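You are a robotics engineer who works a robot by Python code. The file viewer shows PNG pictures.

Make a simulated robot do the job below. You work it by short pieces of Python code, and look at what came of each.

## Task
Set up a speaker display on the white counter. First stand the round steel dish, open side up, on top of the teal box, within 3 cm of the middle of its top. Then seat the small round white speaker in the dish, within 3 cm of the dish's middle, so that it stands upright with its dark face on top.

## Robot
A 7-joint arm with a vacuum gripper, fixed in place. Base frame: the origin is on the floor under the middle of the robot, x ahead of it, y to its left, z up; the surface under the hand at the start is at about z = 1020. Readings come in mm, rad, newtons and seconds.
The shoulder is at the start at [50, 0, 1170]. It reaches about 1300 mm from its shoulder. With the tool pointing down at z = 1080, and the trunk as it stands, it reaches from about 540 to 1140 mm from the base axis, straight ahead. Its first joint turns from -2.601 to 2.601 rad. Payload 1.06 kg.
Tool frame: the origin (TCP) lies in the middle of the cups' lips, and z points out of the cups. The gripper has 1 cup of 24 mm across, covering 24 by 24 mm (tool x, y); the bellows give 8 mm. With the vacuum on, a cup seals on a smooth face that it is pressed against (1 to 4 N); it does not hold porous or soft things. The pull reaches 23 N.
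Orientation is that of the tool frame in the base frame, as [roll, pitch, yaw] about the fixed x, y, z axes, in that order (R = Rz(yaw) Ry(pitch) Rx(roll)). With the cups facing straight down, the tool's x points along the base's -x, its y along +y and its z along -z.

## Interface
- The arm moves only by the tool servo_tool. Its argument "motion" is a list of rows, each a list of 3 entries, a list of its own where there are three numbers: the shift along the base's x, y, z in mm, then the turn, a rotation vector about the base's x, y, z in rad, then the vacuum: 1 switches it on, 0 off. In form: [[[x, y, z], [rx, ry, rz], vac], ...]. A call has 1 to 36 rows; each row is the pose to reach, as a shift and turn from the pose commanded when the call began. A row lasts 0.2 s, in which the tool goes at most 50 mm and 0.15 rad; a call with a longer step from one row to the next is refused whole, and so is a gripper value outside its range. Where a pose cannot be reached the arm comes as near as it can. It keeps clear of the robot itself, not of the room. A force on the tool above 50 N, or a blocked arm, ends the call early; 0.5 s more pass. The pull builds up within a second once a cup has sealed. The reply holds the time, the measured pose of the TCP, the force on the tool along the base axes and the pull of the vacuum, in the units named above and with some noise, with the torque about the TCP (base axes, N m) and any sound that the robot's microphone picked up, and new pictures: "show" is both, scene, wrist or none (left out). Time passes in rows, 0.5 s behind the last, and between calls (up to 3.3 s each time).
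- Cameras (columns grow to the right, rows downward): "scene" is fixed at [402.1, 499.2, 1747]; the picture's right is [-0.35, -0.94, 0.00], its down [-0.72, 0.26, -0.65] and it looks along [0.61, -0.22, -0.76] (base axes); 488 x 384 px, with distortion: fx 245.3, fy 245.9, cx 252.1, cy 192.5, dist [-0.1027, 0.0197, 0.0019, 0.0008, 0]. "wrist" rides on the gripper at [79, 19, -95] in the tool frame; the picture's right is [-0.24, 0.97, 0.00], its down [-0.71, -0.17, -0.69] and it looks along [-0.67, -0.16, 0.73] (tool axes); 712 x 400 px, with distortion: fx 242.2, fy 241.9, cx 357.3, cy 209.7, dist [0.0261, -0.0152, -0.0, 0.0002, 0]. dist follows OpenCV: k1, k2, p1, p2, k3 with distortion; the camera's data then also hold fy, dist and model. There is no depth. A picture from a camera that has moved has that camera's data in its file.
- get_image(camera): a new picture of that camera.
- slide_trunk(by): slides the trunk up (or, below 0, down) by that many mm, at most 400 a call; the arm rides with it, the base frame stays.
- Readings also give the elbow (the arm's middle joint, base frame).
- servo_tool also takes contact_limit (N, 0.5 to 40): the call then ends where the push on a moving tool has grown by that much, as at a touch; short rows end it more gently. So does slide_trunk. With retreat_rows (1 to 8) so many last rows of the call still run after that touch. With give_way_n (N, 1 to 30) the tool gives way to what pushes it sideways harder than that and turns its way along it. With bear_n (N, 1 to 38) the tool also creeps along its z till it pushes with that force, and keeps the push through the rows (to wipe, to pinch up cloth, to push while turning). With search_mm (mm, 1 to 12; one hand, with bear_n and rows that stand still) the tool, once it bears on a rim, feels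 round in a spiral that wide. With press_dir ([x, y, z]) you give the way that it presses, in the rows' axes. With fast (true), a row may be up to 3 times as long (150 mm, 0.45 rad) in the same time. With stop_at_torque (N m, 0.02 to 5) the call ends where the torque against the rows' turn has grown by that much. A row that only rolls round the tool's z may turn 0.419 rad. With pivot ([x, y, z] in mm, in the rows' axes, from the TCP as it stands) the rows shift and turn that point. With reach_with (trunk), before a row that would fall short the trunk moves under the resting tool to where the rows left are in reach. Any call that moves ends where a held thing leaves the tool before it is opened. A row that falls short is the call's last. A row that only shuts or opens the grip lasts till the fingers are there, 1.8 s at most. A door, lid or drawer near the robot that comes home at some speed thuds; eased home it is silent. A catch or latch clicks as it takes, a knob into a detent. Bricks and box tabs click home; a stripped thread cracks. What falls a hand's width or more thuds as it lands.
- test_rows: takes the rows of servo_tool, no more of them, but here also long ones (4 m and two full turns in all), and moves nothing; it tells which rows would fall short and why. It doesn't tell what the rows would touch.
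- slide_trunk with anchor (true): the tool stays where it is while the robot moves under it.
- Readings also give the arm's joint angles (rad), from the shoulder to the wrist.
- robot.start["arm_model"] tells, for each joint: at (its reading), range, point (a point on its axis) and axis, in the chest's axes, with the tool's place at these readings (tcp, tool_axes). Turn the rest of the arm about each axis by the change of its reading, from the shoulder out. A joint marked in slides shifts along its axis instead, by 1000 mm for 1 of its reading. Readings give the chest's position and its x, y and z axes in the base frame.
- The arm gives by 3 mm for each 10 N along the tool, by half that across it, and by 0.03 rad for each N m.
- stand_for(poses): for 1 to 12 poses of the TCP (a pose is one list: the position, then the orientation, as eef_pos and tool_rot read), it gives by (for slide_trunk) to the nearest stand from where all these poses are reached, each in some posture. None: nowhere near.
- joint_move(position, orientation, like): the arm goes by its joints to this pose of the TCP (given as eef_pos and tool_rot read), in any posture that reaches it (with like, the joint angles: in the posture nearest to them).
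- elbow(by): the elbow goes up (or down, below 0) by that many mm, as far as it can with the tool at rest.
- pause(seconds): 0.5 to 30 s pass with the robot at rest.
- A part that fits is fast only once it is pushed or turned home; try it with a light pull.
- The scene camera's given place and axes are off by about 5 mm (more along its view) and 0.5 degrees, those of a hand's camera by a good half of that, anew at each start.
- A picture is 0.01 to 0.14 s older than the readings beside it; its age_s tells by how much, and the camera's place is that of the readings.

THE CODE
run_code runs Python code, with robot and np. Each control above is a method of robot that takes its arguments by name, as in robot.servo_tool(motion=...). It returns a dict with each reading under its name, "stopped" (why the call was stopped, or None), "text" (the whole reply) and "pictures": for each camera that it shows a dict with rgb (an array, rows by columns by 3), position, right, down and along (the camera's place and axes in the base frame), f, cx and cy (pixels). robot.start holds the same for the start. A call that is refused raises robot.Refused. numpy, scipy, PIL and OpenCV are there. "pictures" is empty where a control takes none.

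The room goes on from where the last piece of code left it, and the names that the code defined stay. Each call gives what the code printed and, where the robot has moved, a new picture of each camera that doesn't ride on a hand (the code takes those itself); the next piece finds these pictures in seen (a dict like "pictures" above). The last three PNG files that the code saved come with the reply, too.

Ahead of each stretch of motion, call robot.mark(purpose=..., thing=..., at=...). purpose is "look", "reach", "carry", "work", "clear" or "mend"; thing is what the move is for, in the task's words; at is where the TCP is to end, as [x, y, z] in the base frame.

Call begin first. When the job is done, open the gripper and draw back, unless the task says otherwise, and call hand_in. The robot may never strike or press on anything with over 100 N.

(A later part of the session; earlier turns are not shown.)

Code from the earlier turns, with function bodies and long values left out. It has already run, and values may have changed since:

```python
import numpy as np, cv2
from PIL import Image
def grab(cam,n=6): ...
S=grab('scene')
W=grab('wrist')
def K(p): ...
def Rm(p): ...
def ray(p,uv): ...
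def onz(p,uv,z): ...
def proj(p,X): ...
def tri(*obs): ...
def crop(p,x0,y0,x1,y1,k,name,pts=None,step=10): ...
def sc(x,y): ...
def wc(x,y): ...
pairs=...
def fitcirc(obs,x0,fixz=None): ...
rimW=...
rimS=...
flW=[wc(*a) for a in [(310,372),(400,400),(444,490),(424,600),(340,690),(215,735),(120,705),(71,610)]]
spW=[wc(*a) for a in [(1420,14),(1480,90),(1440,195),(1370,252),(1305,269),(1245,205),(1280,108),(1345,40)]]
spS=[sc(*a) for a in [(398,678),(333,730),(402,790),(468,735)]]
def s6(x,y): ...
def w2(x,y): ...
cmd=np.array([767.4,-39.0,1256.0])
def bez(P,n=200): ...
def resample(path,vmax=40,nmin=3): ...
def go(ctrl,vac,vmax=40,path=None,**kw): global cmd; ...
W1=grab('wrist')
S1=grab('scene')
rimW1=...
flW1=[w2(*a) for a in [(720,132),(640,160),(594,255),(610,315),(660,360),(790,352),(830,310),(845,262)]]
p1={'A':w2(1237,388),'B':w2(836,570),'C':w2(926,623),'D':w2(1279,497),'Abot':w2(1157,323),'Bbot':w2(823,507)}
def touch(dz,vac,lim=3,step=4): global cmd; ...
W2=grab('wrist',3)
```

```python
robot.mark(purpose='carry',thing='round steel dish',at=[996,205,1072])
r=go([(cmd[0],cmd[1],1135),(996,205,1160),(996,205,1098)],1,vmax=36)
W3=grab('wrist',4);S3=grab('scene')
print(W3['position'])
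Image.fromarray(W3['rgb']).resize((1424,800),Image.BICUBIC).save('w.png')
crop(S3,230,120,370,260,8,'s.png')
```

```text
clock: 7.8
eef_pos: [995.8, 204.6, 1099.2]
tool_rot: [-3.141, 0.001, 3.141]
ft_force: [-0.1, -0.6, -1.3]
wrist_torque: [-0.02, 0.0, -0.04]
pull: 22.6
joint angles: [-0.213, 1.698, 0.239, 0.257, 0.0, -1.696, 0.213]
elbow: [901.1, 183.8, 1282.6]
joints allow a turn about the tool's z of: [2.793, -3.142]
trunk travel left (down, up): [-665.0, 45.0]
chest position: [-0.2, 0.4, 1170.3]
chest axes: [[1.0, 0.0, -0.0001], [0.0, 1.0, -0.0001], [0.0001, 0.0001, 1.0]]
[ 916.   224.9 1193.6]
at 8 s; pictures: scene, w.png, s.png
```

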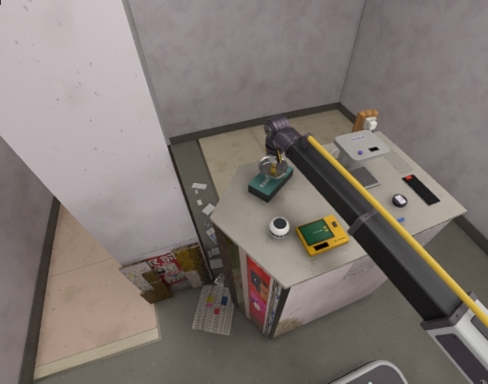

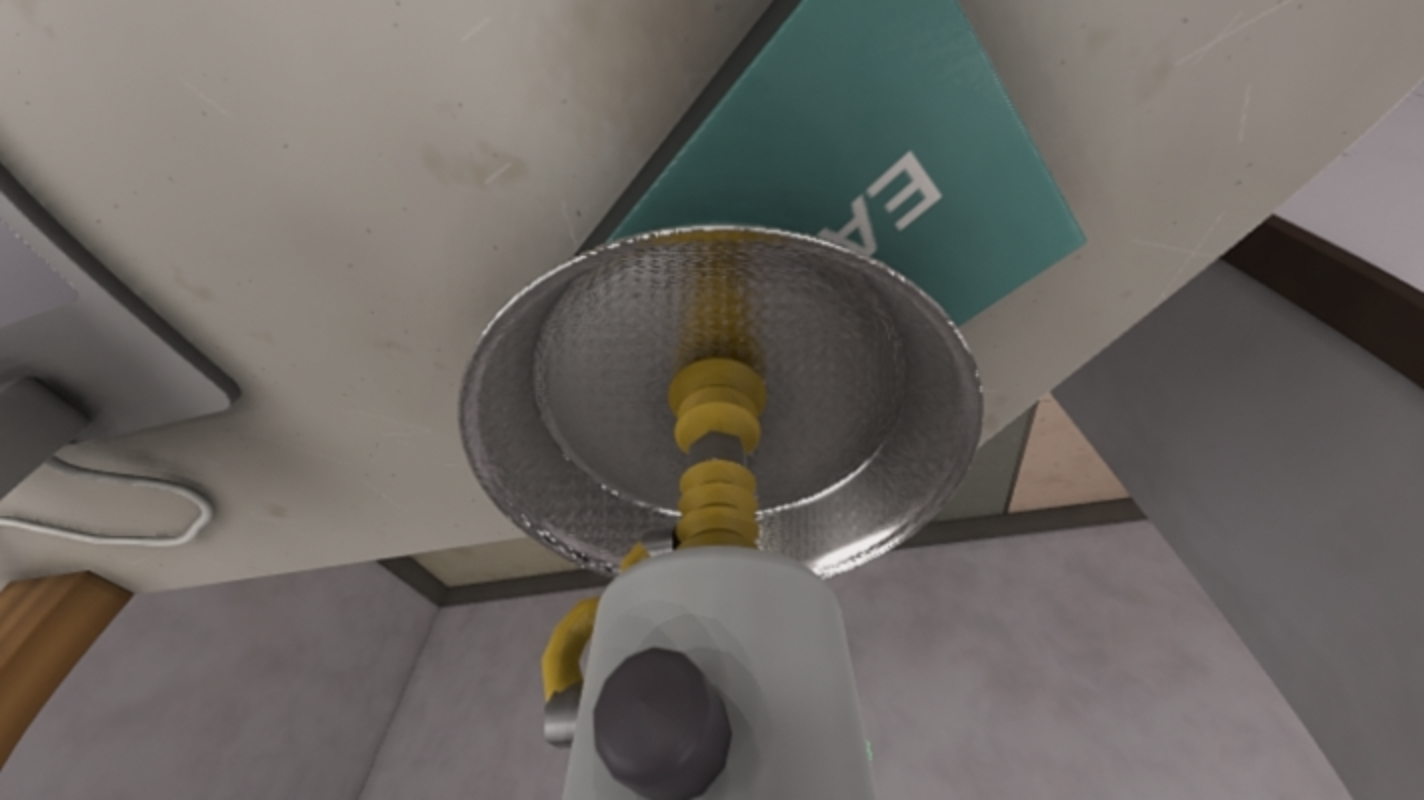

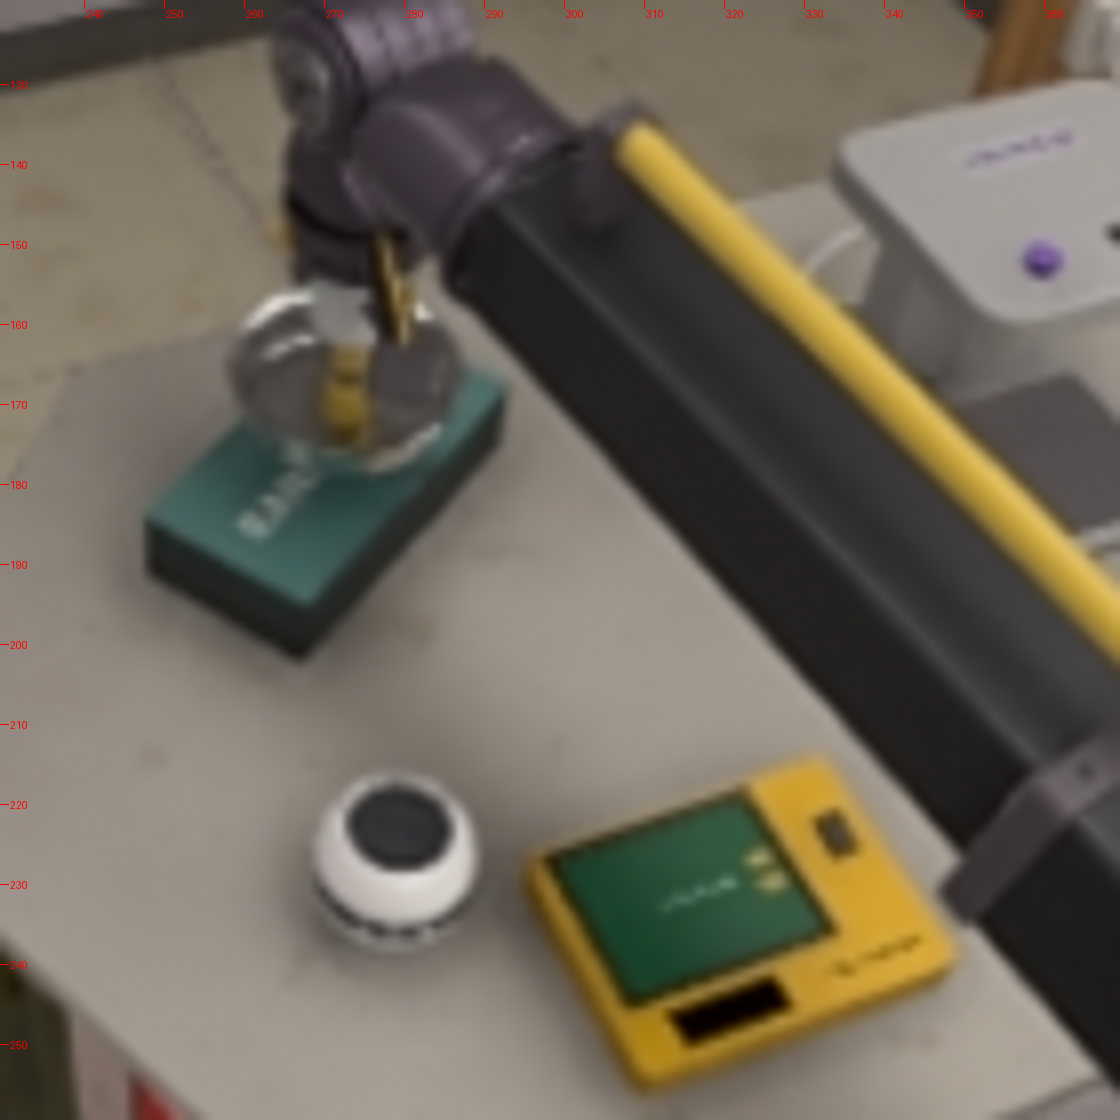

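```python
D3=w2(1086,240)
print(tri((W3,D3),(W1,p1['D'])),tri((W3,D3),(W,pairs['D'][1])),tri((W3,D3),(W,pairs['D'][1]),(W1,p1['D'])))
for z in (1066,1068,1070):
    c=[onz(W1,p1[k],z) for k in 'ABCD']; print(z,np.round(c,1).tolist(),np.mean(c,0).round(1))
    print('   ',onz(W3,D3,z).round(1),[onz(W3,w2(*a),z).round(1) for a in [(803,0),(610,238),(957,0),(960,323)]])
rimW3=[w2(*a) for a in [(720,224),(600,248),(500,315),(459,410),(485,495),(560,553),(900,540),(965,470),(984,400),(950,320),(850,250)]]
print(fitcirc([(W3,rimW3)],[996,205,1120,56],fixz=1118),fitcirc([(W3,rimW3)],[996,205,1120,56],fixz=1120))
```

```text
(array([ 991.1,  306.5, 1067.3]), [0.2, 0.2]) (array([ 988.6,  304.8, 1070.8]), [0.5, 0.5]) (array([ 990.5,  306.5, 1068.2]), [0.3, 1.1, 0.9])
1066 [[915.2, 258.7, 1066.0], [1011.4, 107.7, 1066.0], [1090.6, 158.6, 1066.0], [993.4, 308.3, 1066.0]] [1002.6  208.3 1066. ]
    [ 991.8  307.6 1066. ] [array([ 925.7,  240.2, 1066. ]), array([ 961.3,  184.9, 1066. ]), array([ 932.8,  269.8, 1066. ]), array([1010.7,  277.9, 1066. ])]
1068 [[912.9, 256.4, 1068.0], [1007.8, 107.6, 1068.0], [1085.8, 157.8, 1068.0], [990.0, 305.3, 1068.0]] [ 999.1  206.8 1068. ]
    [ 990.6  306.3 1068. ] [array([ 925.5,  240. , 1068. ]), array([ 960.6,  185.5, 1068. ]), array([ 932.6,  269.1, 1068. ]), array([1009.2,  277.1, 1068. ])]
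1070 [[910.6, 254.1, 1070.0], [1004.1, 107.5, 1070.0], [1081.0, 156.9, 1070.0], [986.6, 302.3, 1070.0]] [ 995.6  205.2 1070. ]
    [ 989.4  305.  1070. ] [array([ 925.4,  239.7, 1070. ]), array([ 959.8,  186.2, 1070. ]), array([ 932.3,  268.4, 1070. ]), array([1007.7,  276.2, 1070. ])]
(array([1001.7,  205. , 1119.6,   58.2]), np.float64(0.38)) (array([ 999.4,  205.5, 1114.1,   56.6]), np.float64(0.37))
at 8 s; pictures: none, as the robot has not moved
```

```python
robot.mark(purpose='carry',thing='round steel dish',at=[996,205,1071])
r=touch(-36,1,3,step=4.5)
W4=grab('wrist',3)
Image.fromarray(W4['rgb']).resize((1424,800),Image.BICUBIC).save('w.png')
```

```text
clock: 9.8
eef_pos: [996.7, 204.6, 1076.4]
tool_rot: [-3.141, 0.001, 3.141]
ft_force: [-0.5, 0.4, -1.2]
wrist_torque: [-0.01, 0.01, 0.0]
pull: 23.0
joint angles: [-0.213, 1.674, 0.237, 0.255, 0.0, -1.674, 0.213]
elbow: [899.3, 181.2, 1258.1]
joints allow a turn about the tool's z of: [2.793, -3.142]
trunk travel left (down, up): [-665.0, 45.0]
chest position: [-0.1, 0.4, 1170.3]
chest axes: [[1.0, 0.0, -0.0001], [0.0, 1.0, -0.0001], [0.0001, 0.0001, 1.0]]
stopped in row 7: the force on the tool changed by as much as was asked; the commanded pose now lies on the row's line, as far along as the tool got
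at 10 s; pictures: scene, w.png
```

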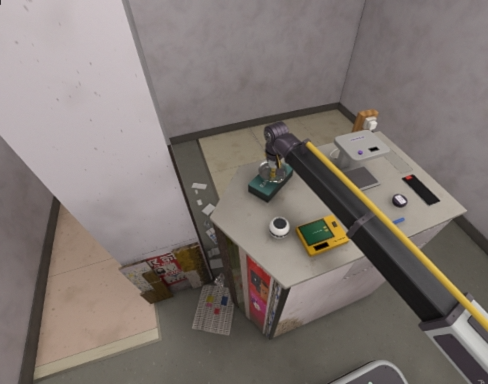

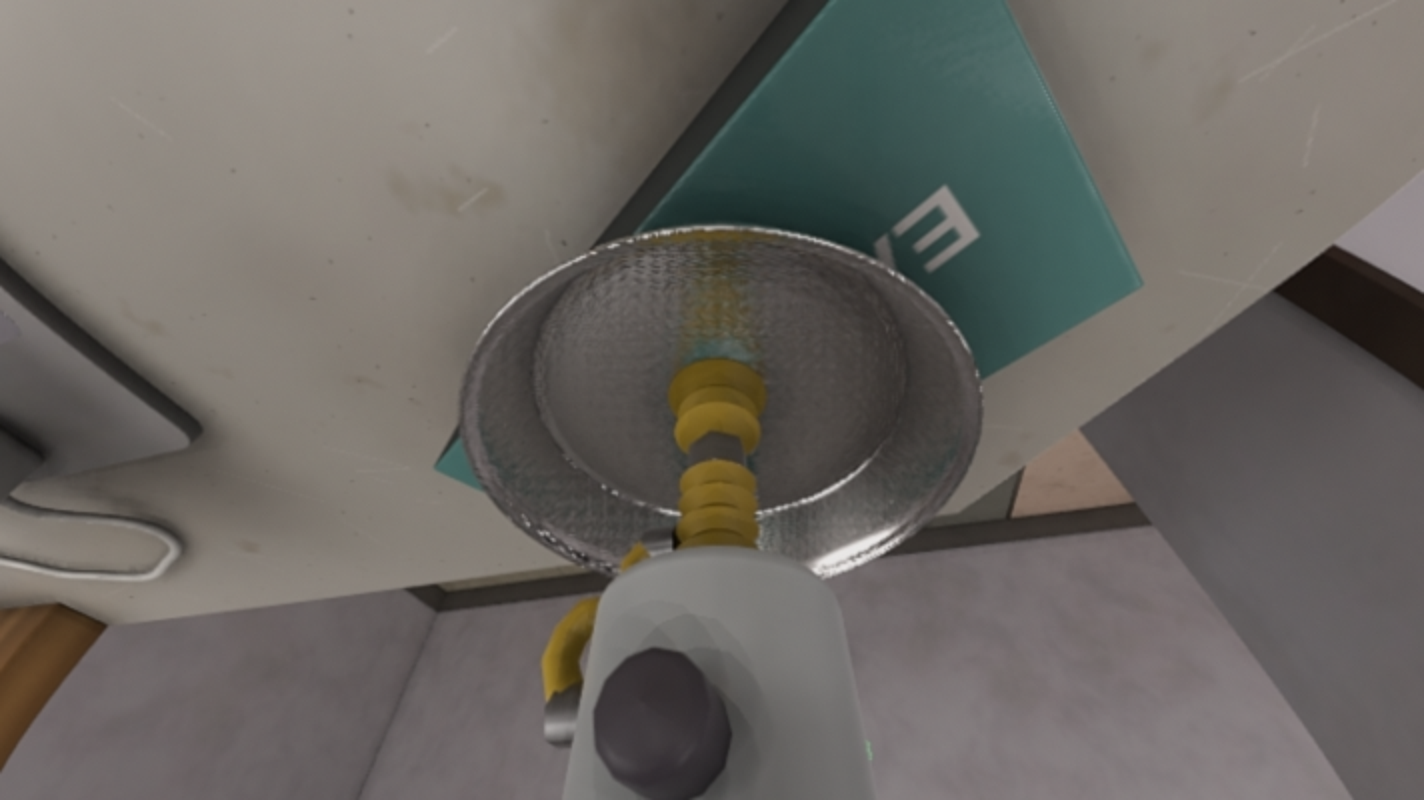

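```python
print(W4['position'],W2['position'])
D4=w2(1144,286);B4=w2(434,468)
print(tri((W4,D4),(W1,p1['D'])),tri((W4,B4),(W1,p1['B'])))
r=robot.pause(seconds=0.6);print(r['text'])
```

```text
[ 916.2  223.8 1171.6] [ 760.5  100.7 1126.6]
(array([ 995.3,  309.7, 1064.9]), [0.2, 0.2]) (array([1010.4,  107.5, 1067.1]), [0.5, 0.5])
clock: 10.4
eef_pos: [996.7, 204.6, 1076.6]
tool_rot: [-3.141, 0.001, 3.141]
ft_force: [0.3, -0.1, -1.1]
mean force: [-0.3, 0.15, -1.23]
wrist_torque: [-0.01, -0.02, 0.0]
pull: 23.0
joint angles: [-0.213, 1.674, 0.237, 0.255, 0.0, -1.674, 0.213]
elbow: [899.3, 181.2, 1258.1]
trunk travel left (down, up): [-665.0, 45.0]
chest position: [-0.2, 0.4, 1170.3]
chest axes: [[1.0, 0.0, -0.0001], [0.0, 1.0, -0.0001], [0.0001, 0.0001, 1.0]]
at 10 s; pictures: scene
```

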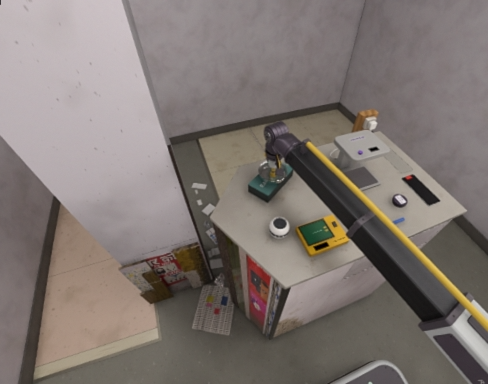

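```python
r=touch(-8,1,2.5,step=1)
```

```text
clock: 11.5
eef_pos: [996.7, 204.6, 1076.4]
tool_rot: [-3.141, 0.001, 3.141]
ft_force: [0.1, -0.9, 0.0]
wrist_torque: [-0.01, 0.04, 0.04]
pull: 23.1
joint angles: [-0.213, 1.672, 0.237, 0.255, 0.0, -1.674, 0.213]
elbow: [899.6, 184.4, 1258.9]
joints allow a turn about the tool's z of: [2.793, -3.142]
trunk travel left (down, up): [-665.0, 45.0]
chest position: [-0.3, 0.4, 1170.3]
chest axes: [[1.0, 0.0, 0.0], [0.0, 1.0, 0.0], [0.0, 0.0, 1.0]]
stopped in row 3: the force on the tool changed by as much as was asked; the commanded pose now lies on the row's line, as far along as the tool got
at 11 s; pictures: scene
```

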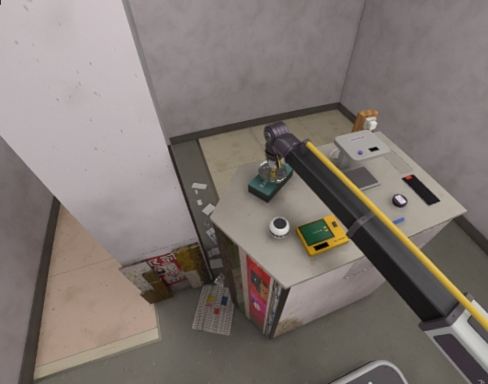

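```python
robot.mark(purpose='clear',thing='round steel dish',at=[996,205,1076])
r=robot.servo_tool(motion=[[[0,0,0],[0,0,0],0]]*2);print(r['text'])
assert r['pull']<2
robot.mark(purpose='reach',thing='small round white speaker',at=[784,266,1120])
r=go([(cmd[0],cmd[1],1175),(784,266,1185),(784,266,1120)],0)
W5=grab('wrist',4);S5=grab('scene')
print(W5['position'])
Image.fromarray(W5['rgb']).resize((1424,800),Image.BICUBIC).save('w.png')
crop(S5,230,120,370,260,8,'s.png')
crop(W5,270,40,450,220,6,'w2.png')
```

```text
clock: 12.2
eef_pos: [996.8, 204.8, 1076.2]
tool_rot: [-3.141, 0.001, 3.141]
ft_force: [0.6, 0.0, -0.1]
mean force: [0.02, 0.18, -0.27]
wrist_torque: [-0.01, -0.01, 0.03]
pull: 0.0
joint angles: [-0.213, 1.672, 0.237, 0.255, 0.0, -1.674, 0.213]
elbow: [899.6, 184.4, 1258.9]
joints allow a turn about the tool's z of: [2.793, -3.142]
trunk travel left (down, up): [-665.0, 45.0]
chest position: [-0.2, 0.4, 1170.3]
chest axes: [[1.0, 0.0, -0.0001], [0.0, 1.0, -0.0001], [0.0001, 0.0001, 1.0]]
clock: 14.8
eef_pos: [785.4, 265.9, 1119.5]
tool_rot: [-3.141, 0.001, 3.141]
ft_force: [0.7, 0.6, 0.3]
wrist_torque: [0.0, 0.01, 0.02]
pull: 0.0
joint angles: [-0.347, 1.751, 0.148, 0.164, 0.0, -1.751, 0.347]
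elbow: [692.2, 229.8, 1296.9]
joints allow a turn about the tool's z of: [2.618, -3.316]
trunk travel left (down, up): [-665.0, 45.0]
chest position: [-0.2, 0.4, 1170.3]
chest axes: [[1.0, 0.0, -0.0001], [0.0, 1.0, -0.0001], [0.0001, 0.0001, 1.0]]
[ 704.3  284.1 1212.9]
at 15 s; pictures: scene, w.png, s.png, w2.png
```

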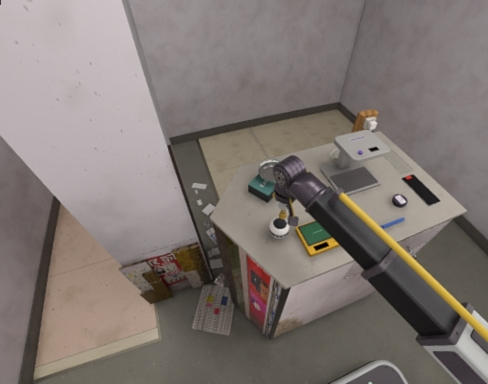

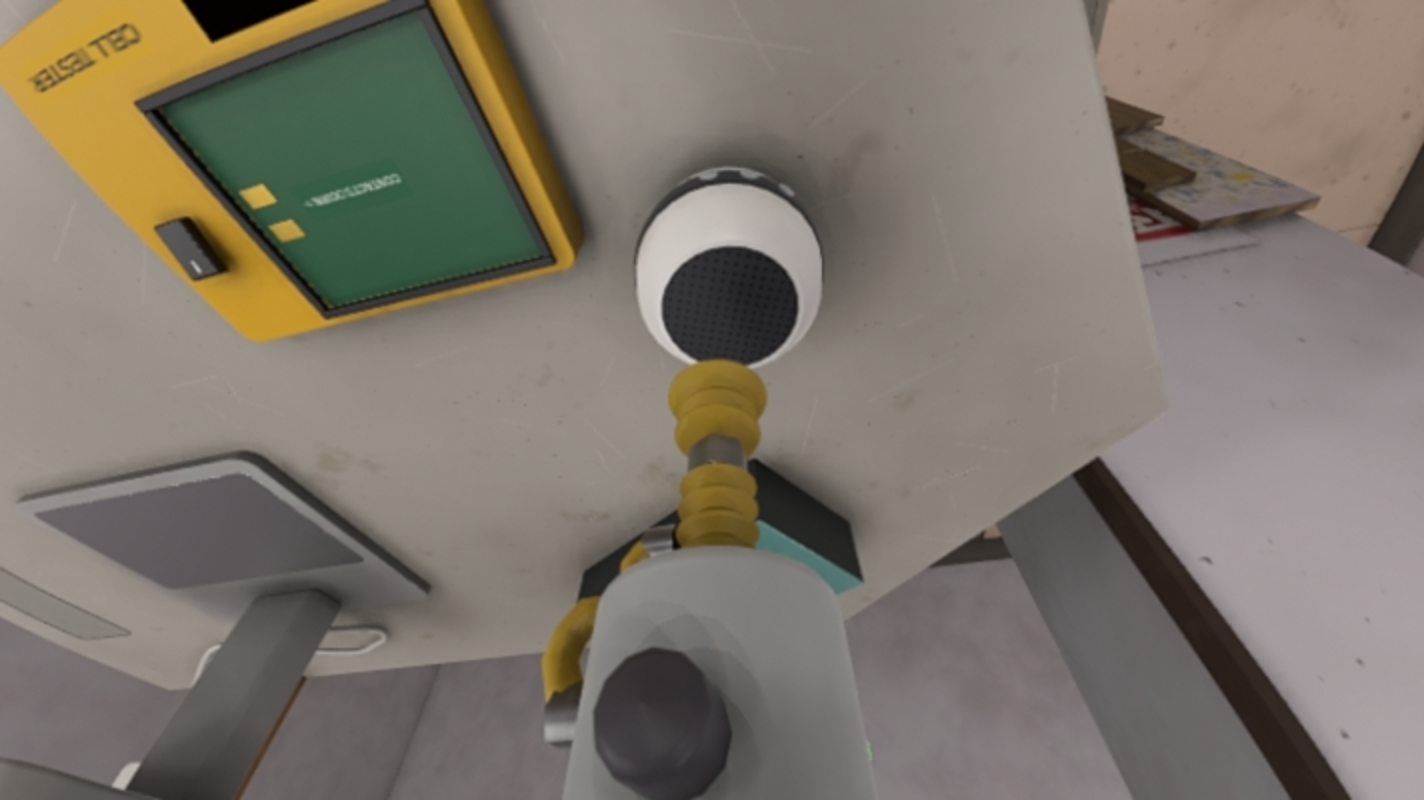

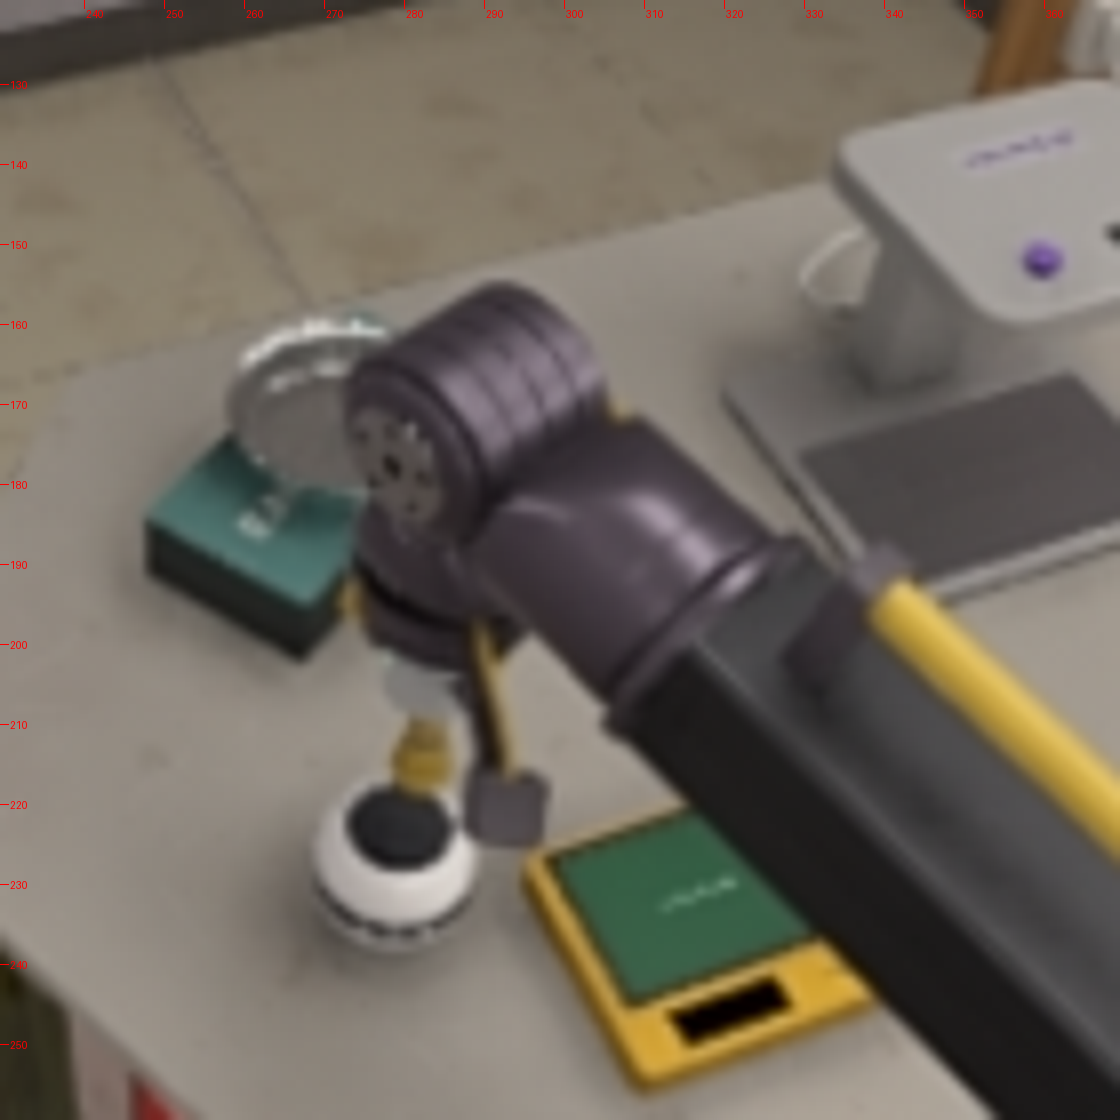

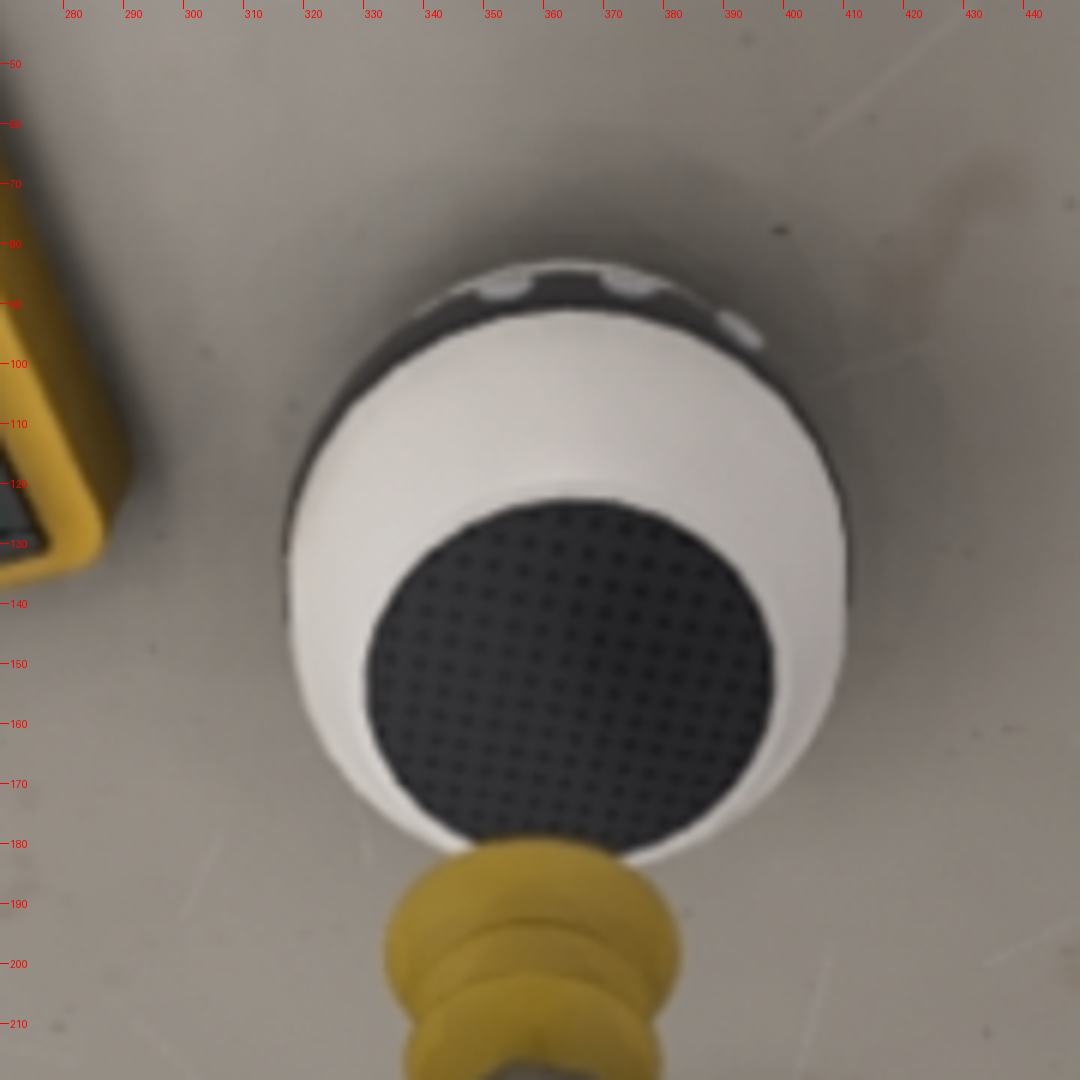

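```python
def c5(x,y): return (270+x/6-.5,40+y/6-.5)
spW5=[c5(*a) for a in [(575,497),(470,525),(395,595),(366,685),(390,775),(450,835),(660,843),(740,780),(775,680),(750,590),(680,525)]]
print(fitcirc([(W5,spW5),(W,spW)],[784,266,1078,22]))
print(fitcirc([(W5,spW5),(W,spW),(S,spS)],[784,266,1078,22]))
for z in (1074,1077,1080,1083): print(z,fitcirc([(W5,spW5)],[784,266,z,22],fixz=z))
```

```text
(array([ 784.5,  269.5, 1076.7,   22.2]), np.float64(0.6))
(array([ 783.5,  268.1, 1078.4,   22. ]), np.float64(1.55))
1074 (array([ 785.9,  269.1, 1076.6,   22.2]), np.float64(0.19))
1077 (array([ 784.2,  269.5, 1077.3,   21.7]), np.float64(0.19))
1080 (array([ 782.4,  269.8, 1080.6,   21.3]), np.float64(0.18))
1083 (array([ 780.7,  270.1, 1083. ,   20.8]), np.float64(0.18))
at 15 s; pictures: none, as the robot has not moved
```

```python
robot.mark(purpose='reach',thing='small round white speaker',at=[783.5,269,1078])
r=go([(783.5,269,1108),(783.5,269,1094)],0)
r=touch(-26,1,3,step=3.5)
W6=grab('wrist',3)
print(W6['position'])
Image.fromarray(W6['rgb']).resize((1424,800),Image.BICUBIC).save('w.png')
```

```text
clock: 15.8
eef_pos: [783.3, 270.0, 1094.1]
tool_rot: [-3.141, 0.001, 3.141]
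ft_force: [0.3, -0.3, 0.1]
wrist_torque: [0.0, 0.0, -0.04]
pull: 0.1
joint angles: [-0.351, 1.719, 0.147, 0.162, 0.0, -1.719, 0.351]
elbow: [692.7, 234.9, 1273.2]
joints allow a turn about the tool's z of: [2.618, -3.316]
trunk travel left (down, up): [-665.0, 45.0]
chest position: [-0.3, 0.4, 1170.3]
chest axes: [[1.0, 0.0, 0.0], [0.0, 1.0, -0.0001], [0.0, 0.0001, 1.0]]
clock: 18.0
eef_pos: [783.9, 269.6, 1073.4]
tool_rot: [-3.141, 0.001, 3.141]
ft_force: [0.3, 0.2, 0.3]
wrist_torque: [-0.01, 0.01, -0.04]
pull: 23.3
joint angles: [-0.351, 1.693, 0.147, 0.162, 0.0, -1.693, 0.353]
elbow: [691.1, 236.5, 1253.5]
joints allow a turn about the tool's z of: [2.618, -3.316]
trunk travel left (down, up): [-665.0, 45.0]
chest position: [-0.3, 0.4, 1170.3]
chest axes: [[1.0, 0.0, 0.0], [0.0, 1.0, 0.0], [0.0, 0.0, 1.0]]
stopped in row 8: the force on the tool changed by as much as was asked; the commanded pose now lies on the row's line, as far along as the tool got
[ 704.6  289.8 1167.4]
at 18 s; pictures: scene, w.png
```

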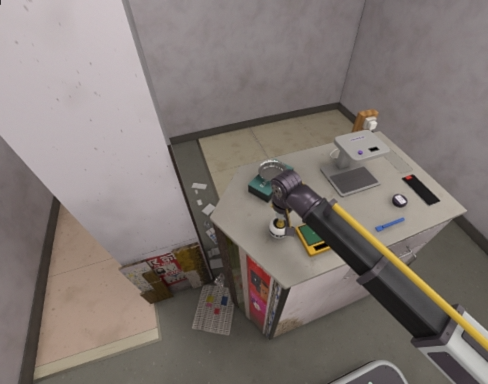

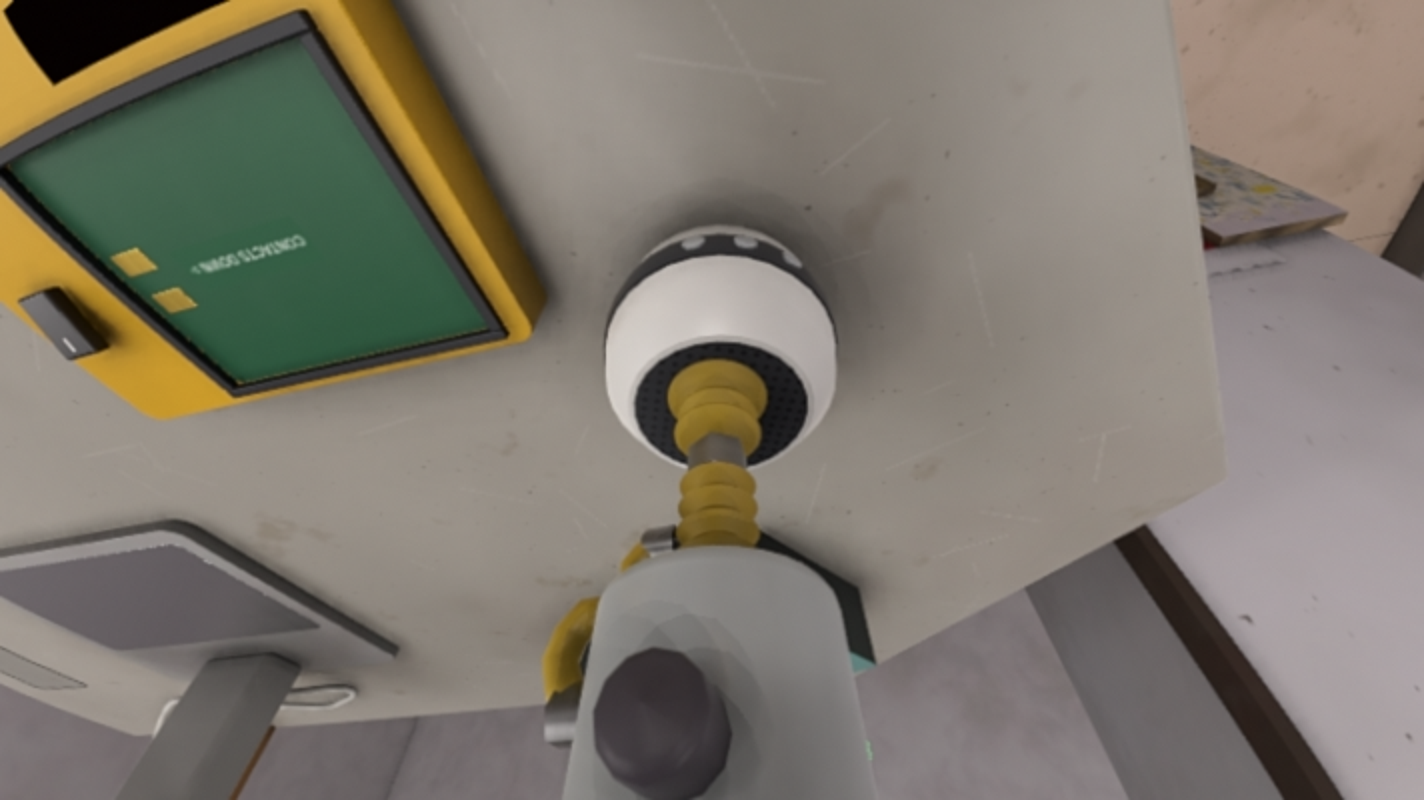

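```python
robot.mark(purpose='carry',thing='small round white speaker',at=[997,205,1122])
r=go([(cmd[0],cmd[1],1185),(997,205,1220),(997,205,1145)],1,vmax=34)
W7=grab('wrist',4);S7=grab('scene')
print(W7['position'])
Image.fromarray(W7['rgb']).resize((1424,800),Image.BICUBIC).save('w.png')
crop(S7,230,120,370,260,8,'s.png')
```

```text
clock: 21.1
eef_pos: [997.0, 205.3, 1143.9]
tool_rot: [-3.141, 0.001, 3.141]
ft_force: [0.9, -0.1, -1.2]
wrist_torque: [-0.01, 0.04, -0.02]
pull: 23.2
joint angles: [-0.213, 1.742, 0.244, 0.26, 0.0, -1.744, 0.213]
elbow: [902.1, 183.8, 1323.5]
joints allow a turn about the tool's z of: [2.793, -3.142]
trunk travel left (down, up): [-665.0, 45.0]
chest position: [-0.2, 0.4, 1170.3]
chest axes: [[1.0, 0.0, -0.0001], [0.0, 1.0, -0.0001], [0.0001, 0.0001, 1.0]]
[ 918.9  225.8 1239.9]
at 21 s; pictures: scene, w.png, s.png
```

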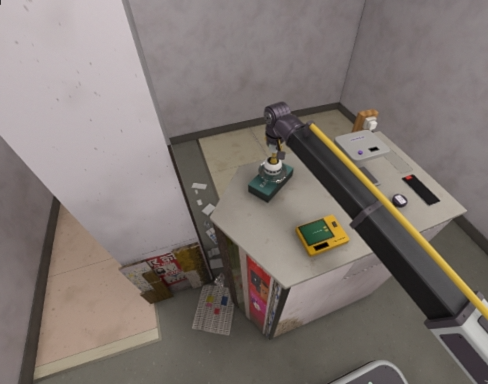

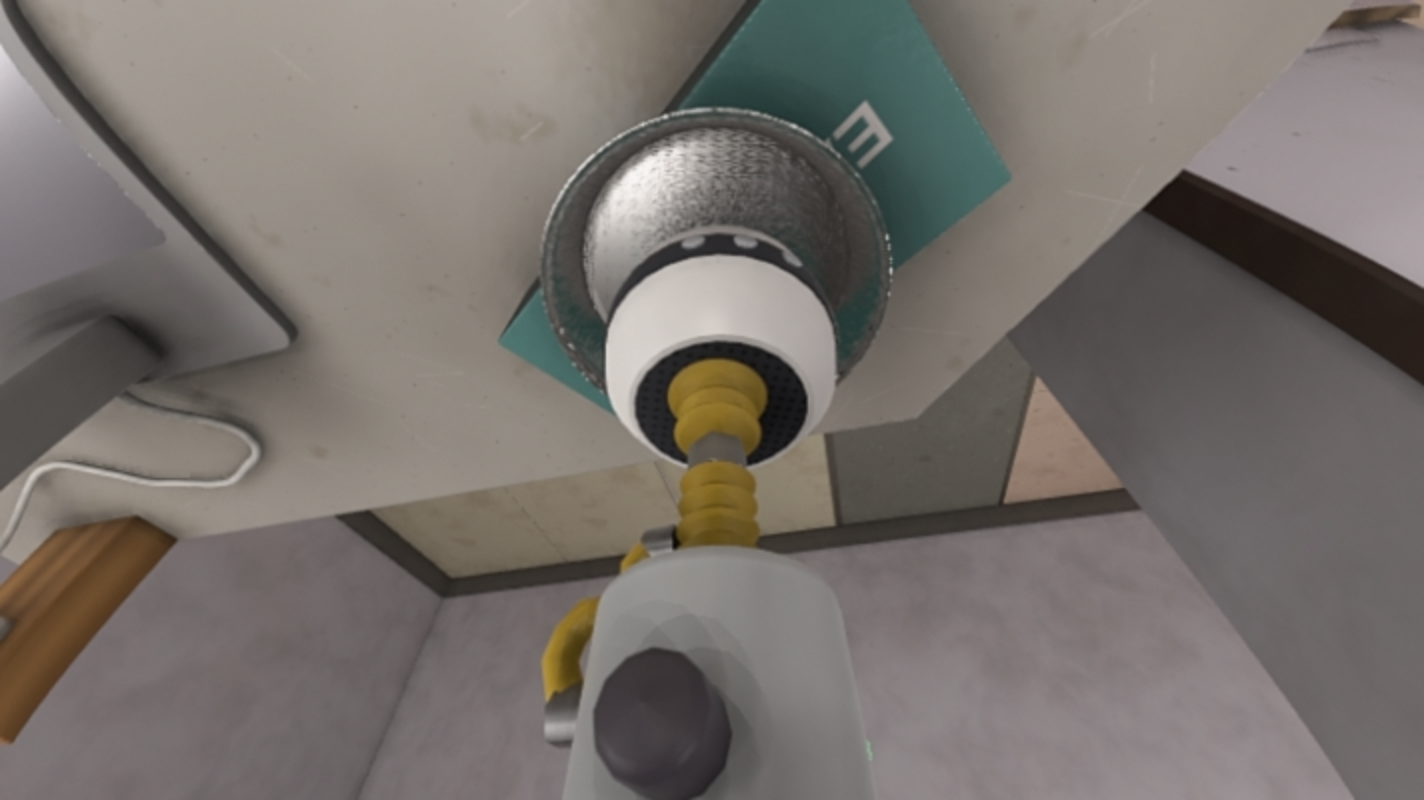

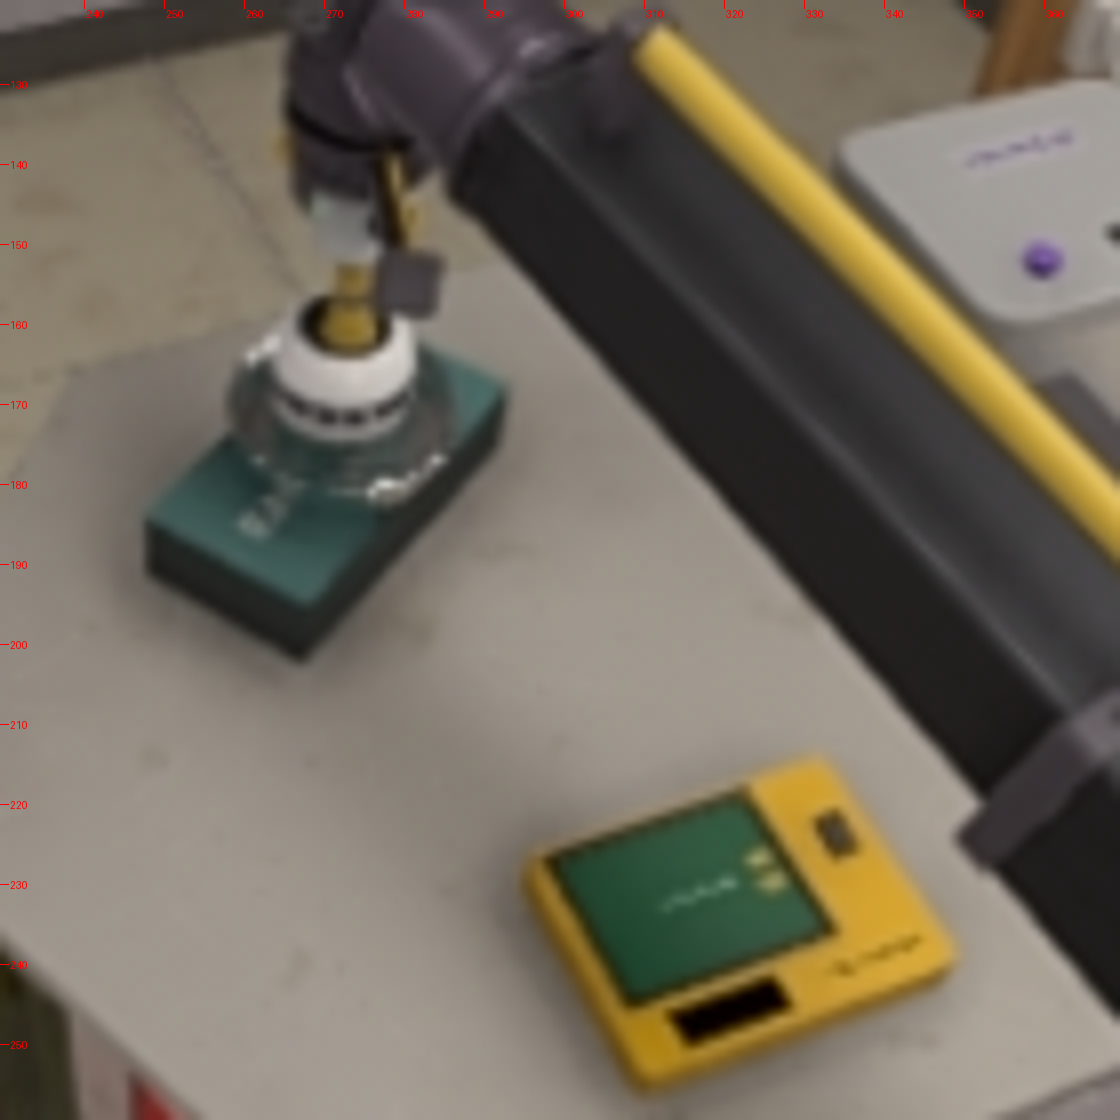

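```python
rim7=[w2(*a) for a in [(715,107),(620,135),(560,195),(540,265),(555,335),(600,390),(845,378),(880,325),(893,262),(870,190),(800,127)]]
print('dish',fitcirc([(W7,rim7)],[996,205,1098,56],fixz=1097))
robot.mark(purpose='carry',thing='small round white speaker',at=[997,205,1122])
dz=[-4,-9,-13,-16]+list(np.arange(-18,-33,-1.5))
r=robot.servo_tool(motion=[[[0,0,float(d)],[0,0,0],1] for d in dz],contact_limit=3.5);print(r['text'])
cmd=np.array([cmd[0],cmd[1],r['eef_pos'][2]])
W8=grab('wrist',3);print(W8['position'])
Image.fromarray(W8['rgb']).resize((1424,800),Image.BICUBIC).save('w.png')
```

```text
dish (array([ 999.9,  206.2, 1098.2,   56.6]), np.float64(0.17))
clock: 23.0
eef_pos: [997.7, 204.8, 1128.0]
tool_rot: [-3.141, 0.001, 3.141]
ft_force: [-0.3, -1.0, 0.6]
wrist_torque: [0.01, -0.02, -0.02]
pull: 23.2
joint angles: [-0.213, 1.726, 0.243, 0.257, 0.0, -1.726, 0.213]
elbow: [897.9, 187.1, 1304.6]
joints allow a turn about the tool's z of: [2.793, -3.142]
trunk travel left (down, up): [-665.0, 45.0]
chest position: [-0.3, 0.4, 1170.3]
chest axes: [[1.0, 0.0, 0.0], [0.0, 1.0, 0.0], [0.0, 0.0, 1.0]]
stopped in row 7: the force on the tool changed by as much as was asked; the commanded pose now lies on the row's line, as far along as the tool got
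[ 917.   224.  1224.8]
at 23 s; pictures: scene, w.png
```

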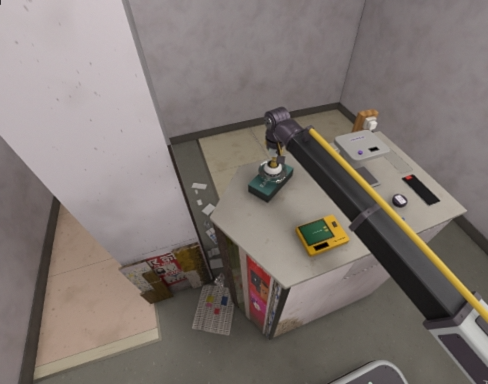

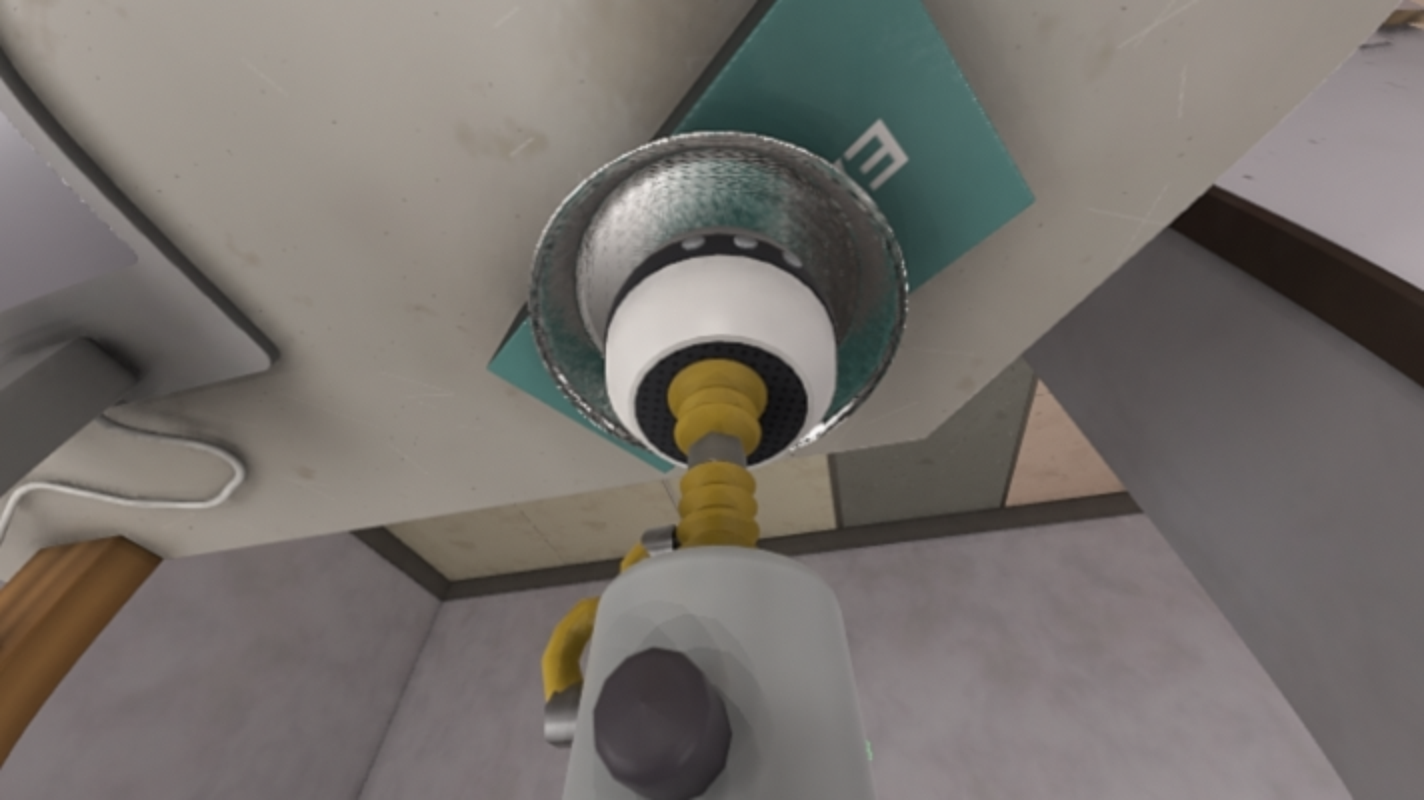

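```python
robot.mark(purpose='clear',thing='small round white speaker',at=[900,130,1260])
r=robot.servo_tool(motion=[[[0,0,0],[0,0,0],0]]*2);print(r['text'])
assert r['pull']<2
r=go([(cmd[0],cmd[1],1220),(960,175,1260),(900,130,1260)],0)
W9=grab('wrist',4);S9=grab('scene')
Image.fromarray(W9['rgb']).resize((1424,800),Image.BICUBIC).save('w.png')
crop(S9,230,120,370,260,8,'s.png')
crop(W9,360,60,580,240,6,'w2.png')
```

```text
clock: 23.7
eef_pos: [997.6, 204.9, 1127.9]
tool_rot: [-3.141, 0.001, 3.141]
ft_force: [0.5, -0.3, 0.2]
mean force: [-0.22, 0.17, 0.16]
wrist_torque: [-0.01, 0.0, -0.02]
pull: 0.0
joint angles: [-0.213, 1.726, 0.243, 0.258, 0.0, -1.726, 0.213]
elbow: [898.8, 185.9, 1308.7]
joints allow a turn about the tool's z of: [2.793, -3.142]
trunk travel left (down, up): [-665.0, 45.0]
chest position: [-0.2, 0.4, 1170.3]
chest axes: [[1.0, 0.0, -0.0001], [0.0, 1.0, -0.0001], [0.0001, 0.0001, 1.0]]
clock: 25.8
eef_pos: [901.3, 128.6, 1259.7]
tool_rot: [-3.141, 0.001, 3.141]
ft_force: [0.6, -0.4, 0.2]
wrist_torque: [0.01, -0.03, -0.01]
pull: 0.1
joint angles: [-0.15, 1.888, 0.206, 0.22, 0.0, -1.888, 0.15]
elbow: [807.2, 112.6, 1421.6]
joints allow a turn about the tool's z of: [2.793, -3.142]
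trunk travel left (down, up): [-665.0, 45.0]
chest position: [-0.2, 0.3, 1170.3]
chest axes: [[1.0, 0.0, 0.0], [0.0, 1.0, 0.0], [0.0, 0.0, 1.0]]
at 26 s; pictures: scene, w.png, s.png, w2.png
```

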